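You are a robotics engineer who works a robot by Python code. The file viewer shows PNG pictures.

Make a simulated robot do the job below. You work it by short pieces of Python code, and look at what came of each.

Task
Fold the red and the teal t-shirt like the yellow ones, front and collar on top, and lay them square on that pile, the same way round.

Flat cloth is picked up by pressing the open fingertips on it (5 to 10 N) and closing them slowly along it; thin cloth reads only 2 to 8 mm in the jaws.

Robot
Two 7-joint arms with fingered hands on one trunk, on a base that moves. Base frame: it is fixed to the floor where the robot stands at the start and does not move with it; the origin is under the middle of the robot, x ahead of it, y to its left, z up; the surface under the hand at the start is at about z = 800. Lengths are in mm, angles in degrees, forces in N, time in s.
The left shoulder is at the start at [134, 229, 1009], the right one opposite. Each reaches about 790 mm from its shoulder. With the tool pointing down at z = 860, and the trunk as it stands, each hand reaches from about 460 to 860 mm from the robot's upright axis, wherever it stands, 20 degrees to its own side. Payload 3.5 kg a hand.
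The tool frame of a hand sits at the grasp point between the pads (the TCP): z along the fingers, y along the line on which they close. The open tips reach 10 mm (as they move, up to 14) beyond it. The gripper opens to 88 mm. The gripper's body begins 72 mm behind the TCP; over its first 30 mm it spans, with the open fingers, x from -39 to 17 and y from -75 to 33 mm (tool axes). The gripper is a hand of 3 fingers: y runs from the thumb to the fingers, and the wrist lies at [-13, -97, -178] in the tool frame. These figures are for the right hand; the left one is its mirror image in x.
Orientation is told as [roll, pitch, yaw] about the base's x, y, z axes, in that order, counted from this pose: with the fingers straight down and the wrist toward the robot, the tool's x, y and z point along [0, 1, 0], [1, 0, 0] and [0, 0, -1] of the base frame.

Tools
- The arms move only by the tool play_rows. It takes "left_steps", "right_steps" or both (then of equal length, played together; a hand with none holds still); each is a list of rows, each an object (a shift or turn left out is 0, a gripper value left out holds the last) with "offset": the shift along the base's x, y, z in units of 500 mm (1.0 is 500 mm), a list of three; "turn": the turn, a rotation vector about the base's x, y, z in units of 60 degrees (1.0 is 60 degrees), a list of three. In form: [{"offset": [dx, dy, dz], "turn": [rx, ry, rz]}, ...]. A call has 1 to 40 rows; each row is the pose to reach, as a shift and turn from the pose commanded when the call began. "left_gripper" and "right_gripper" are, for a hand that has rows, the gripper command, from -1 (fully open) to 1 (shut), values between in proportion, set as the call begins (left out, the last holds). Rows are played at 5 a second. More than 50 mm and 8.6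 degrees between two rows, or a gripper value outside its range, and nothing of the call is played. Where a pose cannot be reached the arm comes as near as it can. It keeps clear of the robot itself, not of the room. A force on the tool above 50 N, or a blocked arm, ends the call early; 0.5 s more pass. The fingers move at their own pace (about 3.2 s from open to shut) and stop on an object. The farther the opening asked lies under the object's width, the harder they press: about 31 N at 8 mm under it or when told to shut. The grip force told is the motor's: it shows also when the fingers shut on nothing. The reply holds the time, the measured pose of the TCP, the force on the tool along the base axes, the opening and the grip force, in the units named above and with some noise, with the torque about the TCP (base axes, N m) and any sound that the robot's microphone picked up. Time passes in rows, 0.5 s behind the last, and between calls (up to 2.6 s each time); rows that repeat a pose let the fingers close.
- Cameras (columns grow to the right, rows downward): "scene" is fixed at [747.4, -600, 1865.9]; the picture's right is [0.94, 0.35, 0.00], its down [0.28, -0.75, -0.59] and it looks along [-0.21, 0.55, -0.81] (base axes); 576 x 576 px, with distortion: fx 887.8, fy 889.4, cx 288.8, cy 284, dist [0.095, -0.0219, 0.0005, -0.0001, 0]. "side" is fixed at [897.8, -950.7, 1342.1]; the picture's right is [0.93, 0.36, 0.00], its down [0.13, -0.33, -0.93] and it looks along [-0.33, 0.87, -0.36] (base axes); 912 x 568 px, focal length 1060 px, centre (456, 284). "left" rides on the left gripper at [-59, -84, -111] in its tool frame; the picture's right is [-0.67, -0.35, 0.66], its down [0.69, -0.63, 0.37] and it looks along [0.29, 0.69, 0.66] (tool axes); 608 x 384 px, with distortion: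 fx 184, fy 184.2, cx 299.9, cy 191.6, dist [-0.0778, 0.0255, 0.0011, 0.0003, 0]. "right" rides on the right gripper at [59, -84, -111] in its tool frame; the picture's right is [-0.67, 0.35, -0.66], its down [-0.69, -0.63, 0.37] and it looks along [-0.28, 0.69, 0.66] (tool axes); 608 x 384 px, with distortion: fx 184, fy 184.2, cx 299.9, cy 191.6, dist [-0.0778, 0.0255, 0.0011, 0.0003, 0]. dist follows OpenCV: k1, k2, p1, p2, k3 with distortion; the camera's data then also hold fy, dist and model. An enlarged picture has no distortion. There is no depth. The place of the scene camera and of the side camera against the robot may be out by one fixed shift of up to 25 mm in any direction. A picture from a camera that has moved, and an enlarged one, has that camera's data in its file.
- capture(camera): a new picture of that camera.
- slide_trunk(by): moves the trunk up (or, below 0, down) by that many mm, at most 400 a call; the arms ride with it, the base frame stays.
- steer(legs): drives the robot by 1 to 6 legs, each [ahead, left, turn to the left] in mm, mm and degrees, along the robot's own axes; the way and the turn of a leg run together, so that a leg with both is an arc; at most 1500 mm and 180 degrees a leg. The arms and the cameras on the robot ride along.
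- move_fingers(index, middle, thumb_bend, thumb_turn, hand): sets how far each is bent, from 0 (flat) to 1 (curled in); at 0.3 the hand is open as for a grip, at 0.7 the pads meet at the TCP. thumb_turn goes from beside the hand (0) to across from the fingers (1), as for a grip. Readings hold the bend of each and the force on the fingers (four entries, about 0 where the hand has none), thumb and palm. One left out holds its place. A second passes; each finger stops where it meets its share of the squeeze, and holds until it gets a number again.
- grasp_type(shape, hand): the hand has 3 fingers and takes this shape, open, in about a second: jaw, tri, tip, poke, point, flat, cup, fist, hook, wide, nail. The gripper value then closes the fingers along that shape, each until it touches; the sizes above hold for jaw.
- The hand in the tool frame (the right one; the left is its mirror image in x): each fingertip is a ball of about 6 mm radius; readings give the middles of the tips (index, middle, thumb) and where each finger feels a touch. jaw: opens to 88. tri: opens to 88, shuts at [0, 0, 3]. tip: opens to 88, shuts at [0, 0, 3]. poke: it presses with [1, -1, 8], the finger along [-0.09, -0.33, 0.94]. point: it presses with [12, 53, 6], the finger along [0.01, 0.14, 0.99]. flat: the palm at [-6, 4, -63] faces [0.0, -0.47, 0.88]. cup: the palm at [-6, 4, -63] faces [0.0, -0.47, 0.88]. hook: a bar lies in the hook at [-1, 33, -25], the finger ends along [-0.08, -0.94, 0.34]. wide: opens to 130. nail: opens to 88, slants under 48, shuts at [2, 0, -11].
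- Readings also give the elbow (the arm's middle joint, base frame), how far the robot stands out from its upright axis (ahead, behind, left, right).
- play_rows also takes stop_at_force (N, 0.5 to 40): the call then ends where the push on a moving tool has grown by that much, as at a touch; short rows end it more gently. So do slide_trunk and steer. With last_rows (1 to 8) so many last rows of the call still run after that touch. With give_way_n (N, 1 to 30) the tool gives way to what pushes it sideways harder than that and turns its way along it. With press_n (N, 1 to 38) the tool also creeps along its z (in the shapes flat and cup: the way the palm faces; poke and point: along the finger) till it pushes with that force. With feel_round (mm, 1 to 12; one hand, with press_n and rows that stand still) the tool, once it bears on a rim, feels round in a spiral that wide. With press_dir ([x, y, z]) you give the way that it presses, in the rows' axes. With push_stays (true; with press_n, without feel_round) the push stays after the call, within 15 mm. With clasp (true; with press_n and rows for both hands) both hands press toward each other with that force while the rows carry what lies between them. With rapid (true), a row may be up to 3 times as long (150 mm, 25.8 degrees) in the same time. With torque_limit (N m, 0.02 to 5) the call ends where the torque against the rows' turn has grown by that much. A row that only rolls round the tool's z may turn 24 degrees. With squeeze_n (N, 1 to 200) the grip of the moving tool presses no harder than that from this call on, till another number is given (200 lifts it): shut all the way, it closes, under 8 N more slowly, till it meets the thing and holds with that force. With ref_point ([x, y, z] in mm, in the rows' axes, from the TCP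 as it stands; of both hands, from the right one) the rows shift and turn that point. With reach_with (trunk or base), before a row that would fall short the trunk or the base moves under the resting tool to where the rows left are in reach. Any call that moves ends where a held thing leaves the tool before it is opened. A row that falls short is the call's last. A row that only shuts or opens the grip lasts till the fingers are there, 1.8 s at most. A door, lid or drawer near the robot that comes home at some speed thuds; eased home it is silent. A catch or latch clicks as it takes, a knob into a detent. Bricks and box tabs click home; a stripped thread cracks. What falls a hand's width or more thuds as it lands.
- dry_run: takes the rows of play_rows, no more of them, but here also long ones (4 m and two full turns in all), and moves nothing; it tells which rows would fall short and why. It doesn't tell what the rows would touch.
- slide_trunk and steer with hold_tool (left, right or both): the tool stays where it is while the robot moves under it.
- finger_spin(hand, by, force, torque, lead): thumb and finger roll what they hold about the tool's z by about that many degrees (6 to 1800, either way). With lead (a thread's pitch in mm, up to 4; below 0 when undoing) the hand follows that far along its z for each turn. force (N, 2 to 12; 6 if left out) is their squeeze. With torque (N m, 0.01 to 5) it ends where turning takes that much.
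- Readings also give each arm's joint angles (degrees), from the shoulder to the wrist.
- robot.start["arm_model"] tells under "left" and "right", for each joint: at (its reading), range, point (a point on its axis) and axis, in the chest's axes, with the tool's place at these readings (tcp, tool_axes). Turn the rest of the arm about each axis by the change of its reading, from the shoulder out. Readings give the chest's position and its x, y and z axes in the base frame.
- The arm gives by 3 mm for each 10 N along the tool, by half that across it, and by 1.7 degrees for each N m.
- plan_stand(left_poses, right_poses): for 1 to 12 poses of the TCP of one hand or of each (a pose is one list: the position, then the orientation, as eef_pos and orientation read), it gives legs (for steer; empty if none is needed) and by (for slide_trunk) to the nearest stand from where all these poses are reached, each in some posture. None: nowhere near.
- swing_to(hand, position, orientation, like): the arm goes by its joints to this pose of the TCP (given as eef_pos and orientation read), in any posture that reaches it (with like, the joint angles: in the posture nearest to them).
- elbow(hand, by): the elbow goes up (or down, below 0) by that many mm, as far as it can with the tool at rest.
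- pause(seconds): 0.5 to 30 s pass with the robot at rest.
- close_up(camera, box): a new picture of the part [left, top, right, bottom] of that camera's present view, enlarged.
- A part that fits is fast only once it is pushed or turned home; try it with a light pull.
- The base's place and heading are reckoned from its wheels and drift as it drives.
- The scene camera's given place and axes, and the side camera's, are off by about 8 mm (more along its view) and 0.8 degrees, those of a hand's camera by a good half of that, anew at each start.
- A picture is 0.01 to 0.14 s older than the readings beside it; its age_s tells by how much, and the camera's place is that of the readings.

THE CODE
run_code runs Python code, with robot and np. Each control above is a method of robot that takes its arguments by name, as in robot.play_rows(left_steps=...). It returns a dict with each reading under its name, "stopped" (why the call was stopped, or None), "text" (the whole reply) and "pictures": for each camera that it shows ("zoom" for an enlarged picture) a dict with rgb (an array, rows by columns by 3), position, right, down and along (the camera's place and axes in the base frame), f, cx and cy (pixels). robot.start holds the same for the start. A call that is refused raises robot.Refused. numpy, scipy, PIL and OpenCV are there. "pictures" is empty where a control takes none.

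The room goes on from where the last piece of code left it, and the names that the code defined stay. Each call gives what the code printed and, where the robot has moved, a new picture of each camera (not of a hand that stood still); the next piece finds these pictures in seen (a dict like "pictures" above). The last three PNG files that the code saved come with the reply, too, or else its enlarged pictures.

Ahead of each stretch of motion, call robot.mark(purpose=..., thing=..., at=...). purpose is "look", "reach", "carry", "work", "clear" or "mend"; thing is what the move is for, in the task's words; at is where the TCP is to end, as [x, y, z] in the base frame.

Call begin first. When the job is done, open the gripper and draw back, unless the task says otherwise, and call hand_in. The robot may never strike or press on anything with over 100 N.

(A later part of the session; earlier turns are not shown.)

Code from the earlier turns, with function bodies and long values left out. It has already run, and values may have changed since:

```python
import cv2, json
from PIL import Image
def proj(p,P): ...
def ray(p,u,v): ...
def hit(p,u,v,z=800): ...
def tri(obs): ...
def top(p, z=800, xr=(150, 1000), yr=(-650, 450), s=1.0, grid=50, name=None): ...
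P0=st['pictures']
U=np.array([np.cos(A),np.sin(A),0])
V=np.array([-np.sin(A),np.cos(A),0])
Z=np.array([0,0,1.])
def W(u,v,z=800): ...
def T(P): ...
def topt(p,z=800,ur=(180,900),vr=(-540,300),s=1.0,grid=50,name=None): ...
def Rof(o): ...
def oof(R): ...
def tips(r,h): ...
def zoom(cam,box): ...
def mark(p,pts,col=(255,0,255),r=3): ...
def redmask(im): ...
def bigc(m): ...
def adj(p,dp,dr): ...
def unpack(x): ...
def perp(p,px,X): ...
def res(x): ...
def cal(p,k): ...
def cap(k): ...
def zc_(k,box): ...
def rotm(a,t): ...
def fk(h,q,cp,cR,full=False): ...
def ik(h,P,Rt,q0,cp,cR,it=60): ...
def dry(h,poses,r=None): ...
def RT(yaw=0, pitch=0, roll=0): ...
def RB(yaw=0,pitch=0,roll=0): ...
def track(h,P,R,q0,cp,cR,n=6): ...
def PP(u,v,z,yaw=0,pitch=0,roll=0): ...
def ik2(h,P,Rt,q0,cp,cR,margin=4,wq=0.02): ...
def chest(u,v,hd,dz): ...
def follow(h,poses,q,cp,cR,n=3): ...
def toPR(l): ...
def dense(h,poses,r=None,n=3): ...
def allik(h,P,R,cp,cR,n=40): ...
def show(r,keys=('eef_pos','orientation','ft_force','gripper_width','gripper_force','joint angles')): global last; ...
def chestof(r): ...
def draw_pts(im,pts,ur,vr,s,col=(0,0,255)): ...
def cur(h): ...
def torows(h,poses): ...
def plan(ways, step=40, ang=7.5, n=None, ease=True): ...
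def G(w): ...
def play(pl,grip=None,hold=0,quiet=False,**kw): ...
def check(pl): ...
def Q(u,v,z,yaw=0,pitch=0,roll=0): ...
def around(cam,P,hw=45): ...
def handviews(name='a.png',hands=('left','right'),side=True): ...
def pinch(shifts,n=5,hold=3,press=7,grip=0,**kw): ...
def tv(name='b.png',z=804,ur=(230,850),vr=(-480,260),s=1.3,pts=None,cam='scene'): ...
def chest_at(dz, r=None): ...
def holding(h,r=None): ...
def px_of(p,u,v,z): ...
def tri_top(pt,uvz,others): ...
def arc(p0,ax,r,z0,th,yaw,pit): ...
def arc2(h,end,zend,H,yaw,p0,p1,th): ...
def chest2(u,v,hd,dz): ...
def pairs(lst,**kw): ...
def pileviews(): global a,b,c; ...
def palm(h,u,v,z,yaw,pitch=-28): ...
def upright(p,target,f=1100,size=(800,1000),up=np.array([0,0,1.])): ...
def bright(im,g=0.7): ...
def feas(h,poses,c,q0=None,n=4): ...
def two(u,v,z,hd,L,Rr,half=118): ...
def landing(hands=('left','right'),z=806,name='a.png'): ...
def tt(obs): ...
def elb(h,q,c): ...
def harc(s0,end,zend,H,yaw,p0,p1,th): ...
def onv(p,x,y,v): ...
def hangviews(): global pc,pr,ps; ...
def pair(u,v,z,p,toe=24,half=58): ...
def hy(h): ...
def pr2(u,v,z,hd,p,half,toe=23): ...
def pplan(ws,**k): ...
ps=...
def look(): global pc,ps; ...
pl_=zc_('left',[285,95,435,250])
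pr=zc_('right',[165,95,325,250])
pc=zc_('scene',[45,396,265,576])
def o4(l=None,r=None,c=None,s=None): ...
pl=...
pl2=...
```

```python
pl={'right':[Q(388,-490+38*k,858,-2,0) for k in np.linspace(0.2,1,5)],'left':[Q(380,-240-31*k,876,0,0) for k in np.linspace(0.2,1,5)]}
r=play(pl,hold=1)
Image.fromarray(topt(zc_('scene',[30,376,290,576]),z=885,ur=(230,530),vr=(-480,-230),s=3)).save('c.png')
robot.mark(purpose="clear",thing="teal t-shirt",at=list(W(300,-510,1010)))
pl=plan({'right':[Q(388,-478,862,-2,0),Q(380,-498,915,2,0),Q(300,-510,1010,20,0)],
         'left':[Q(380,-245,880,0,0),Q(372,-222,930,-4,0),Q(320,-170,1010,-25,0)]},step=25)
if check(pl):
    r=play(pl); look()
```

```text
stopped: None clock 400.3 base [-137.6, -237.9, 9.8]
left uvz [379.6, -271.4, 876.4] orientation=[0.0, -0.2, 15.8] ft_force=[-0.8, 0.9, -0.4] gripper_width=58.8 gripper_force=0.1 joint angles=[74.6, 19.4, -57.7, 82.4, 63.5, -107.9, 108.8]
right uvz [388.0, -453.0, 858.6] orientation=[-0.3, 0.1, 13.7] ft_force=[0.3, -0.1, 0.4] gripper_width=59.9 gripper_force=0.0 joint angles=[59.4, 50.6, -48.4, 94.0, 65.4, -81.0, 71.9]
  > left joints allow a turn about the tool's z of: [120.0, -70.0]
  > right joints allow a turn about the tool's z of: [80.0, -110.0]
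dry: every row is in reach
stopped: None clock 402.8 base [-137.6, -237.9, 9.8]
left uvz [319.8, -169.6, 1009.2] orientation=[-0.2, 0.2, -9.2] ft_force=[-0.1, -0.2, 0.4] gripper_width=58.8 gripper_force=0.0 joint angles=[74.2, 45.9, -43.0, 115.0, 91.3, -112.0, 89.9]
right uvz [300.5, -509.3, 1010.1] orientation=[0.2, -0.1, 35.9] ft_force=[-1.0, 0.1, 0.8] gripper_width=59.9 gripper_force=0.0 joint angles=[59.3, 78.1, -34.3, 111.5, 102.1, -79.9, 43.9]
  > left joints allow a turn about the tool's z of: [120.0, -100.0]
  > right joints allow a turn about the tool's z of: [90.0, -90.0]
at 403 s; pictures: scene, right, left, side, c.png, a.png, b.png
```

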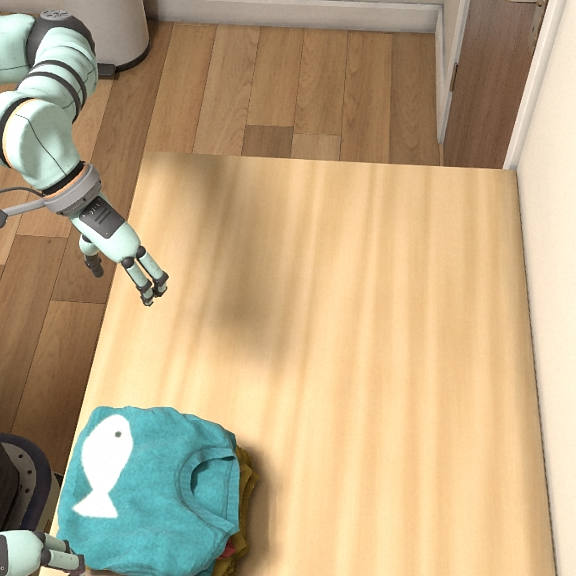

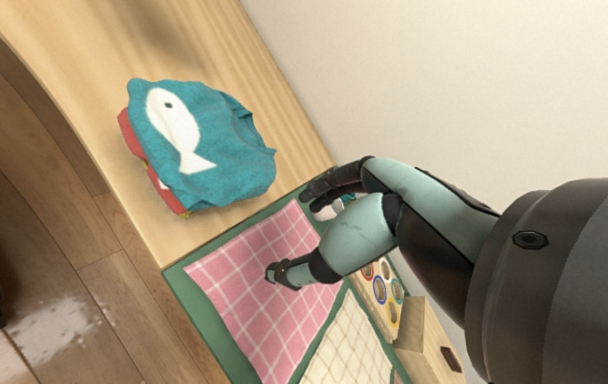

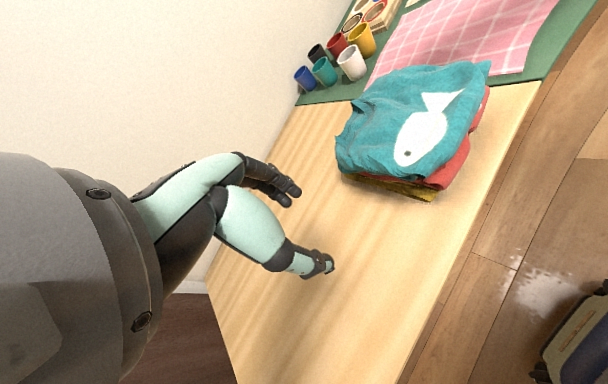

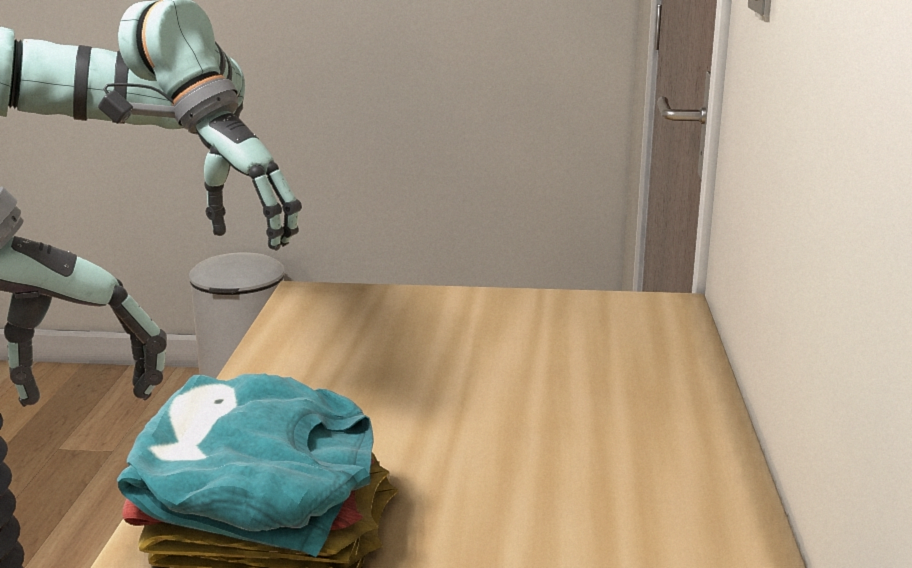

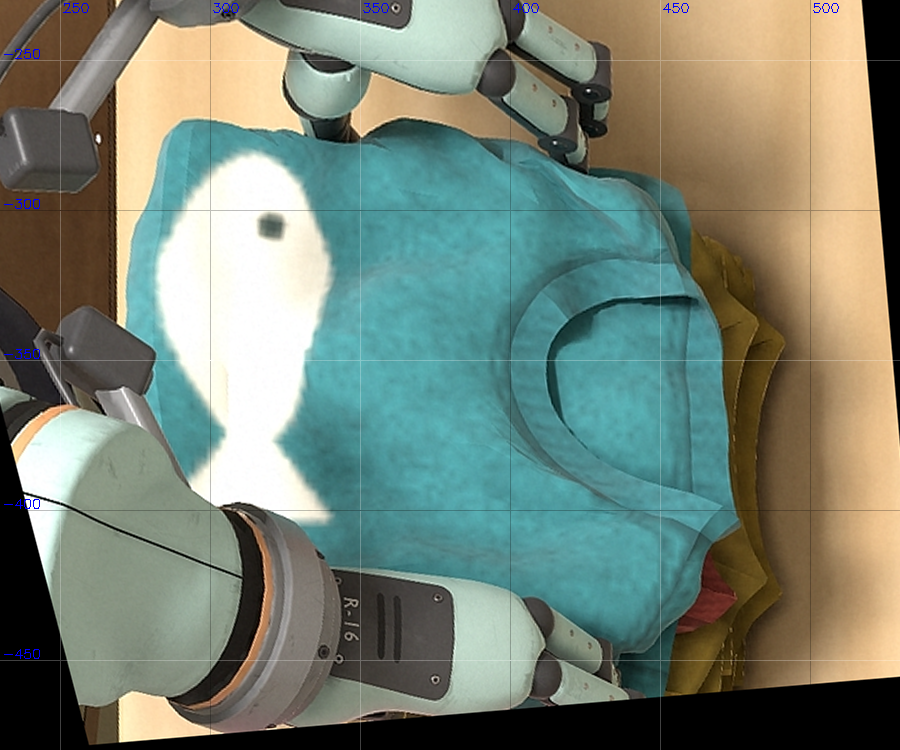

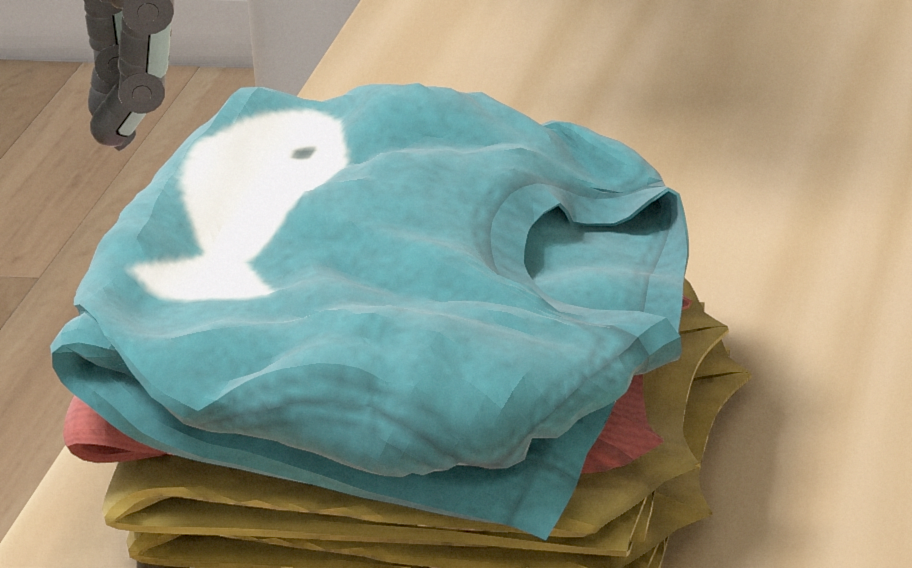

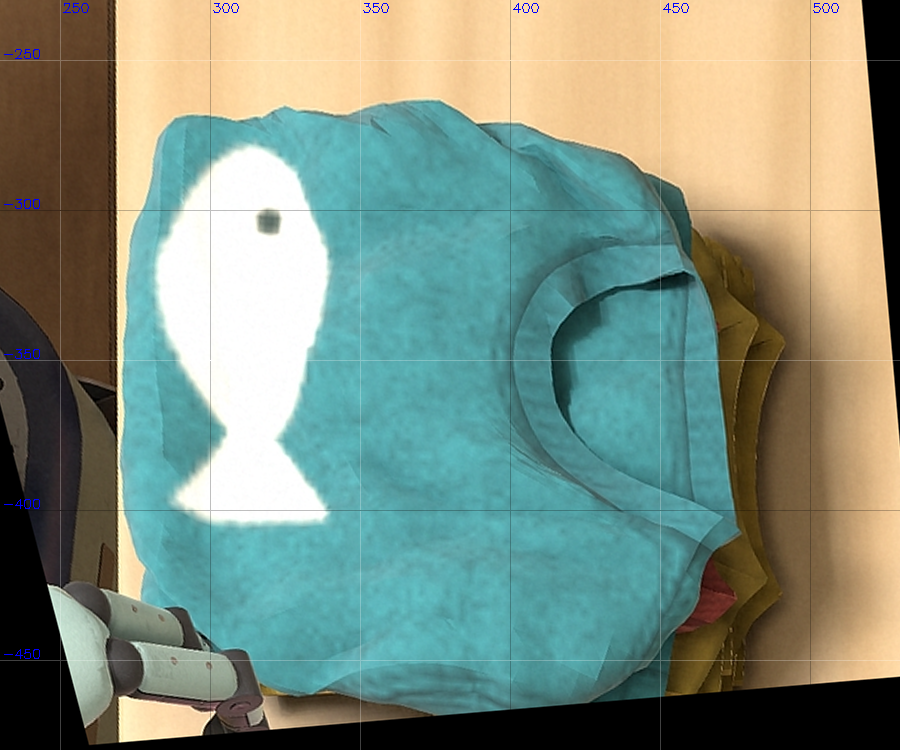

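```python
cams={k:cap(k) for k in ('scene','side','left','right')}
zs={'scene':zc_('scene',[30,376,290,576]),'side':zc_('side',[100,340,460,568]),'left':zc_('left',[320,40,520,215]),'right':zc_('right',[100,60,300,230])}
def tealmask(p):
    im=cv2.GaussianBlur(p['rgb'],(5,5),0).astype(float); R_,G_,B_=im[...,0],im[...,1],im[...,2]
    m=((G_>R_*1.15)&(B_>R_*1.15)&(B_>G_*0.85)).astype(np.uint8)
    n,lab,st,_=cv2.connectedComponentsWithStats(m); k=1+np.argmax(st[1:,4]); m=(lab==k).astype(np.uint8)
    cs,_=cv2.findContours(m,cv2.RETR_EXTERNAL,cv2.CHAIN_APPROX_NONE); o=np.zeros_like(m); cv2.drawContours(o,cs,-1,1,-1); return o
us=np.arange(240,520,2.); vs=np.arange(-500,-240,2.); zz=np.arange(838,912,2.)
X,Y,Zg=np.meshgrid(us,vs,zz,indexing='ij'); P=X[...,None]*U+Y[...,None]*V+Zg[...,None]*Z
occ=np.ones(X.shape,bool); ims=[]
for k,p in zs.items():
    m=tealmask(p); m=cv2.dilate(m,np.ones((5,5),np.uint8)); uv=proj(p,P); x=np.round(uv[...,0]).astype(int); y=np.round(uv[...,1]).astype(int)
    ins=(x>=0)&(y>=0)&(x<m.shape[1])&(y<m.shape[0]); val=np.ones(X.shape,bool); val[ins]=m[y[ins],x[ins]]>0
    if k=='scene': val|=(X<320)&(Y<-410)
    occ&=val; im=p['rgb'].copy(); cs,_=cv2.findContours(m,cv2.RETR_EXTERNAL,cv2.CHAIN_APPROX_NONE); cv2.drawContours(im,cs,-1,(255,0,255),1); ims.append(cv2.resize(im,(608,420)))
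Image.fromarray(np.vstack([np.hstack(ims[:2]),np.hstack(ims[2:])])).save('a.png')
fp=occ.any(2)
for u0 in range(280,480,20):
    i=np.argmin(abs(us-u0)); j=np.where(fp[i])[0]; print(u0,vs[j.min()],vs[j.max()],vs[j.max()]-vs[j.min()],'top',zz[np.where(occ[i].any(0))[0].max()])
i=np.where(fp.any(1))[0]; print('u',us[i.min()],us[i.max()],'area',fp.sum()*4,'centroid',X[...,0][fp].mean(),Y[...,0][fp].mean())
print(cv2.minAreaRect(np.stack([X[...,0][fp],Y[...,0][fp]],1).astype(np.float32)))
```

```text
280 -500.0 -298.0 202.0 top 910.0
300 -500.0 -276.0 224.0 top 910.0
320 -500.0 -270.0 230.0 top 910.0
340 -500.0 -272.0 228.0 top 910.0
360 -460.0 -268.0 192.0 top 910.0
380 -464.0 -268.0 196.0 top 910.0
400 -464.0 -266.0 198.0 top 910.0
420 -462.0 -266.0 196.0 top 910.0
440 -458.0 -270.0 188.0 top 904.0
460 -424.0 -302.0 122.0 top 896.0
u 240.0 474.0 area 38440 centroid 364.4312174817898 -372.3843912591051
((357.0, -383.0), (234.0, 234.0), 90.0)
at 403 s; pictures: a.png
```

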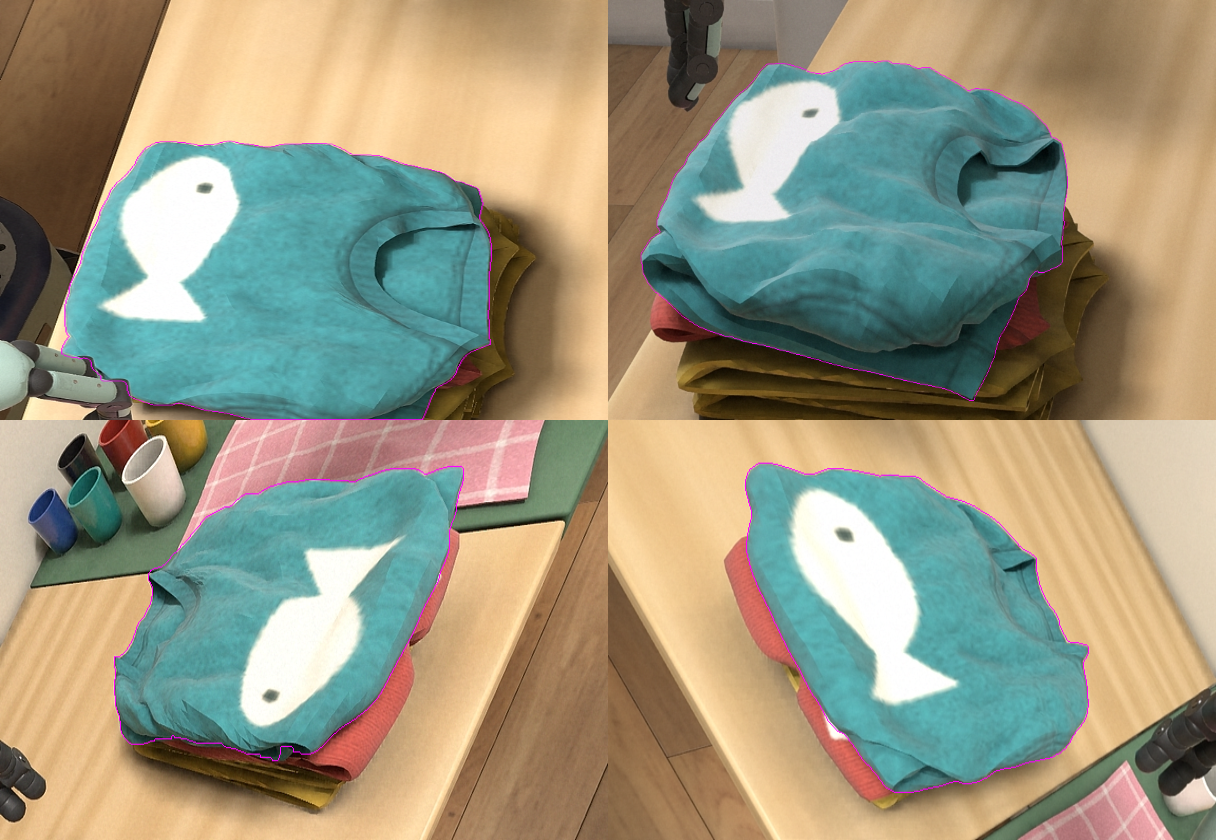

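```python
b0=cap('side')['rgb'].astype(int)
r=robot.pause(seconds=3); show(r)
s1=cap('side'); c1=cap('scene')
d=np.abs(cv2.GaussianBlur(s1['rgb'],(7,7),0).astype(int)-cv2.GaussianBlur(b0.astype(np.uint8),(7,7),0).astype(int)).max(2); print('change on pile',(d[360:568,110:410]>20).sum())
Image.fromarray(np.hstack([P0['scene']['rgb'],c1['rgb']])).save('a.png')
Image.fromarray(np.vstack([P0['side']['rgb'],s1['rgb']])).save('b.png')
Image.fromarray(np.hstack([P0['right']['rgb'],cap('right')['rgb']])).save('c.png')
```

```text
stopped: None clock 405.8 base [-137.6, -237.9, 9.8]
left uvz [319.9, -169.5, 1009.7] orientation=[-0.2, 0.2, -9.2] ft_force=[-0.2, -0.3, 0.4] gripper_width=58.8 gripper_force=0.2 joint angles=[74.2, 45.9, -43.0, 115.0, 91.4, -112.0, 89.9]
right uvz [300.2, -509.3, 1010.0] orientation=[0.2, -0.1, 35.8] ft_force=[-0.9, -0.1, 0.9] gripper_width=59.9 gripper_force=0.0 joint angles=[59.3, 78.1, -34.4, 111.5, 102.1, -80.0, 43.9]
change on pile 2
at 406 s; pictures: scene, side, a.png, b.png, c.png
```

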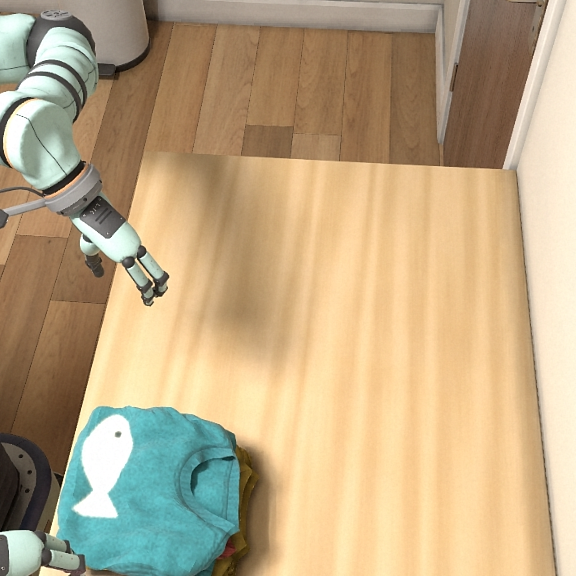

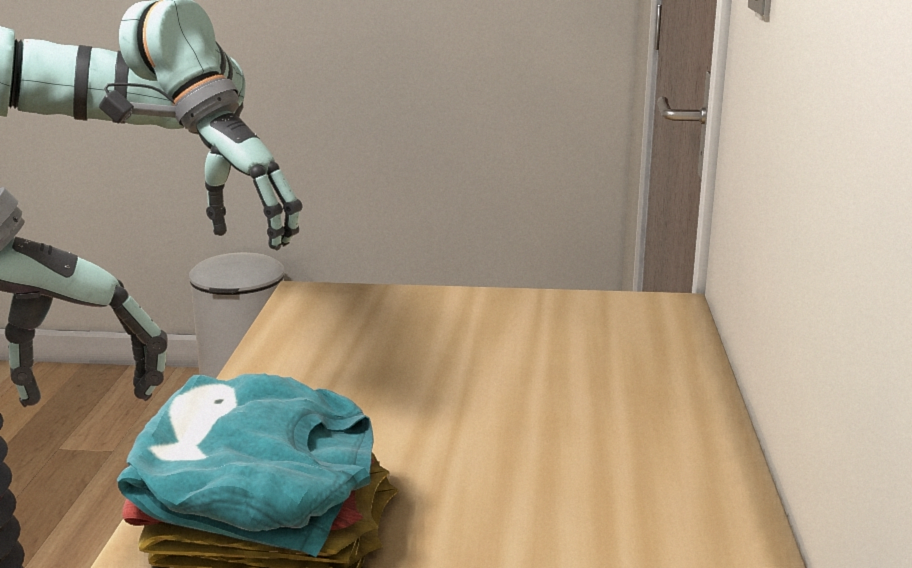

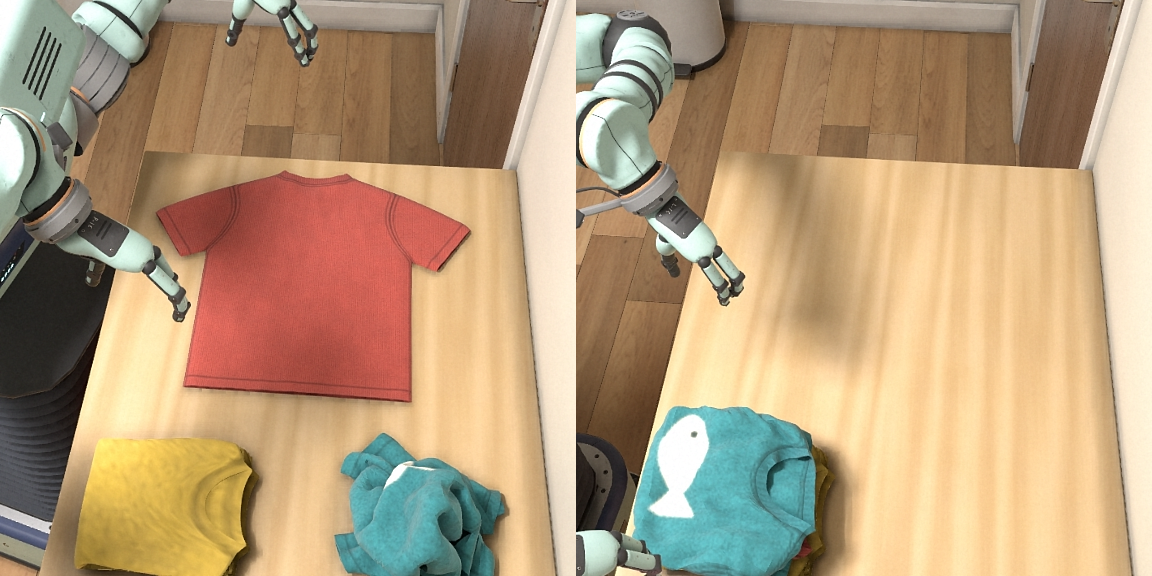

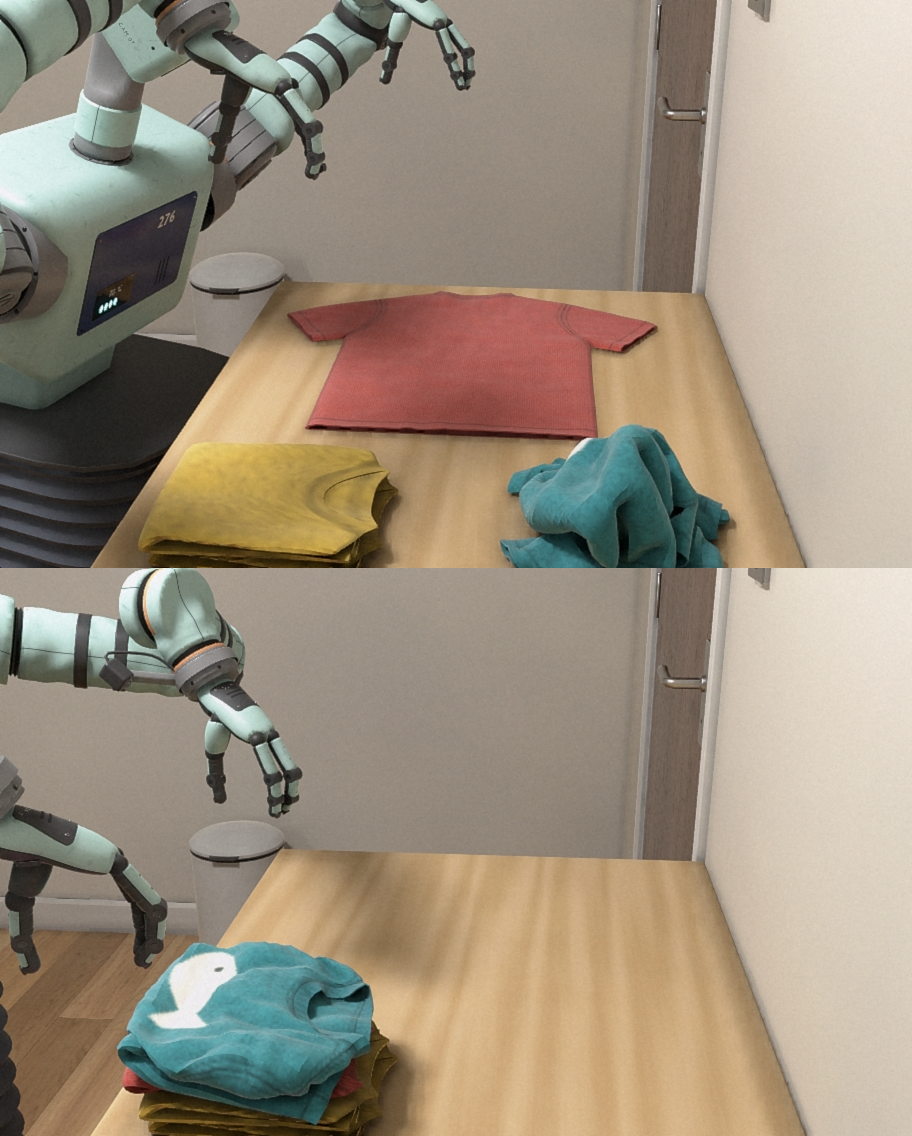

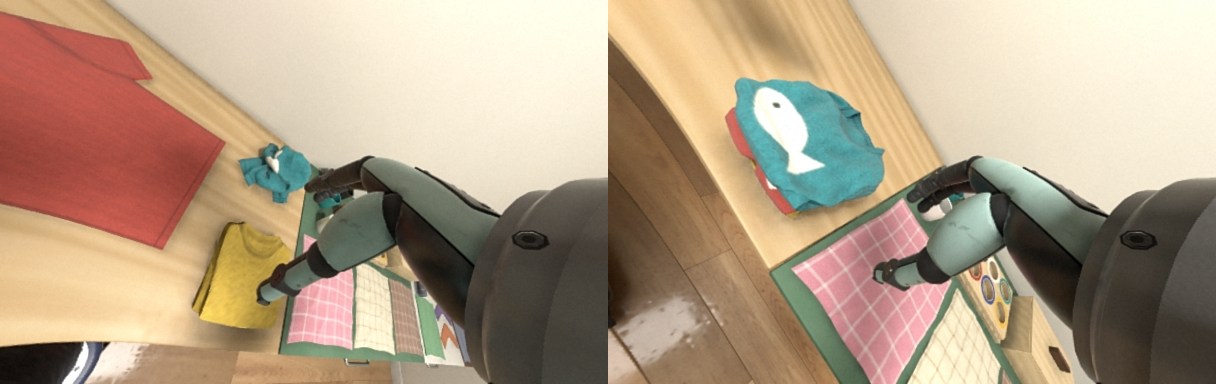

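Request:
hand_in()

```text
Handed in.
```

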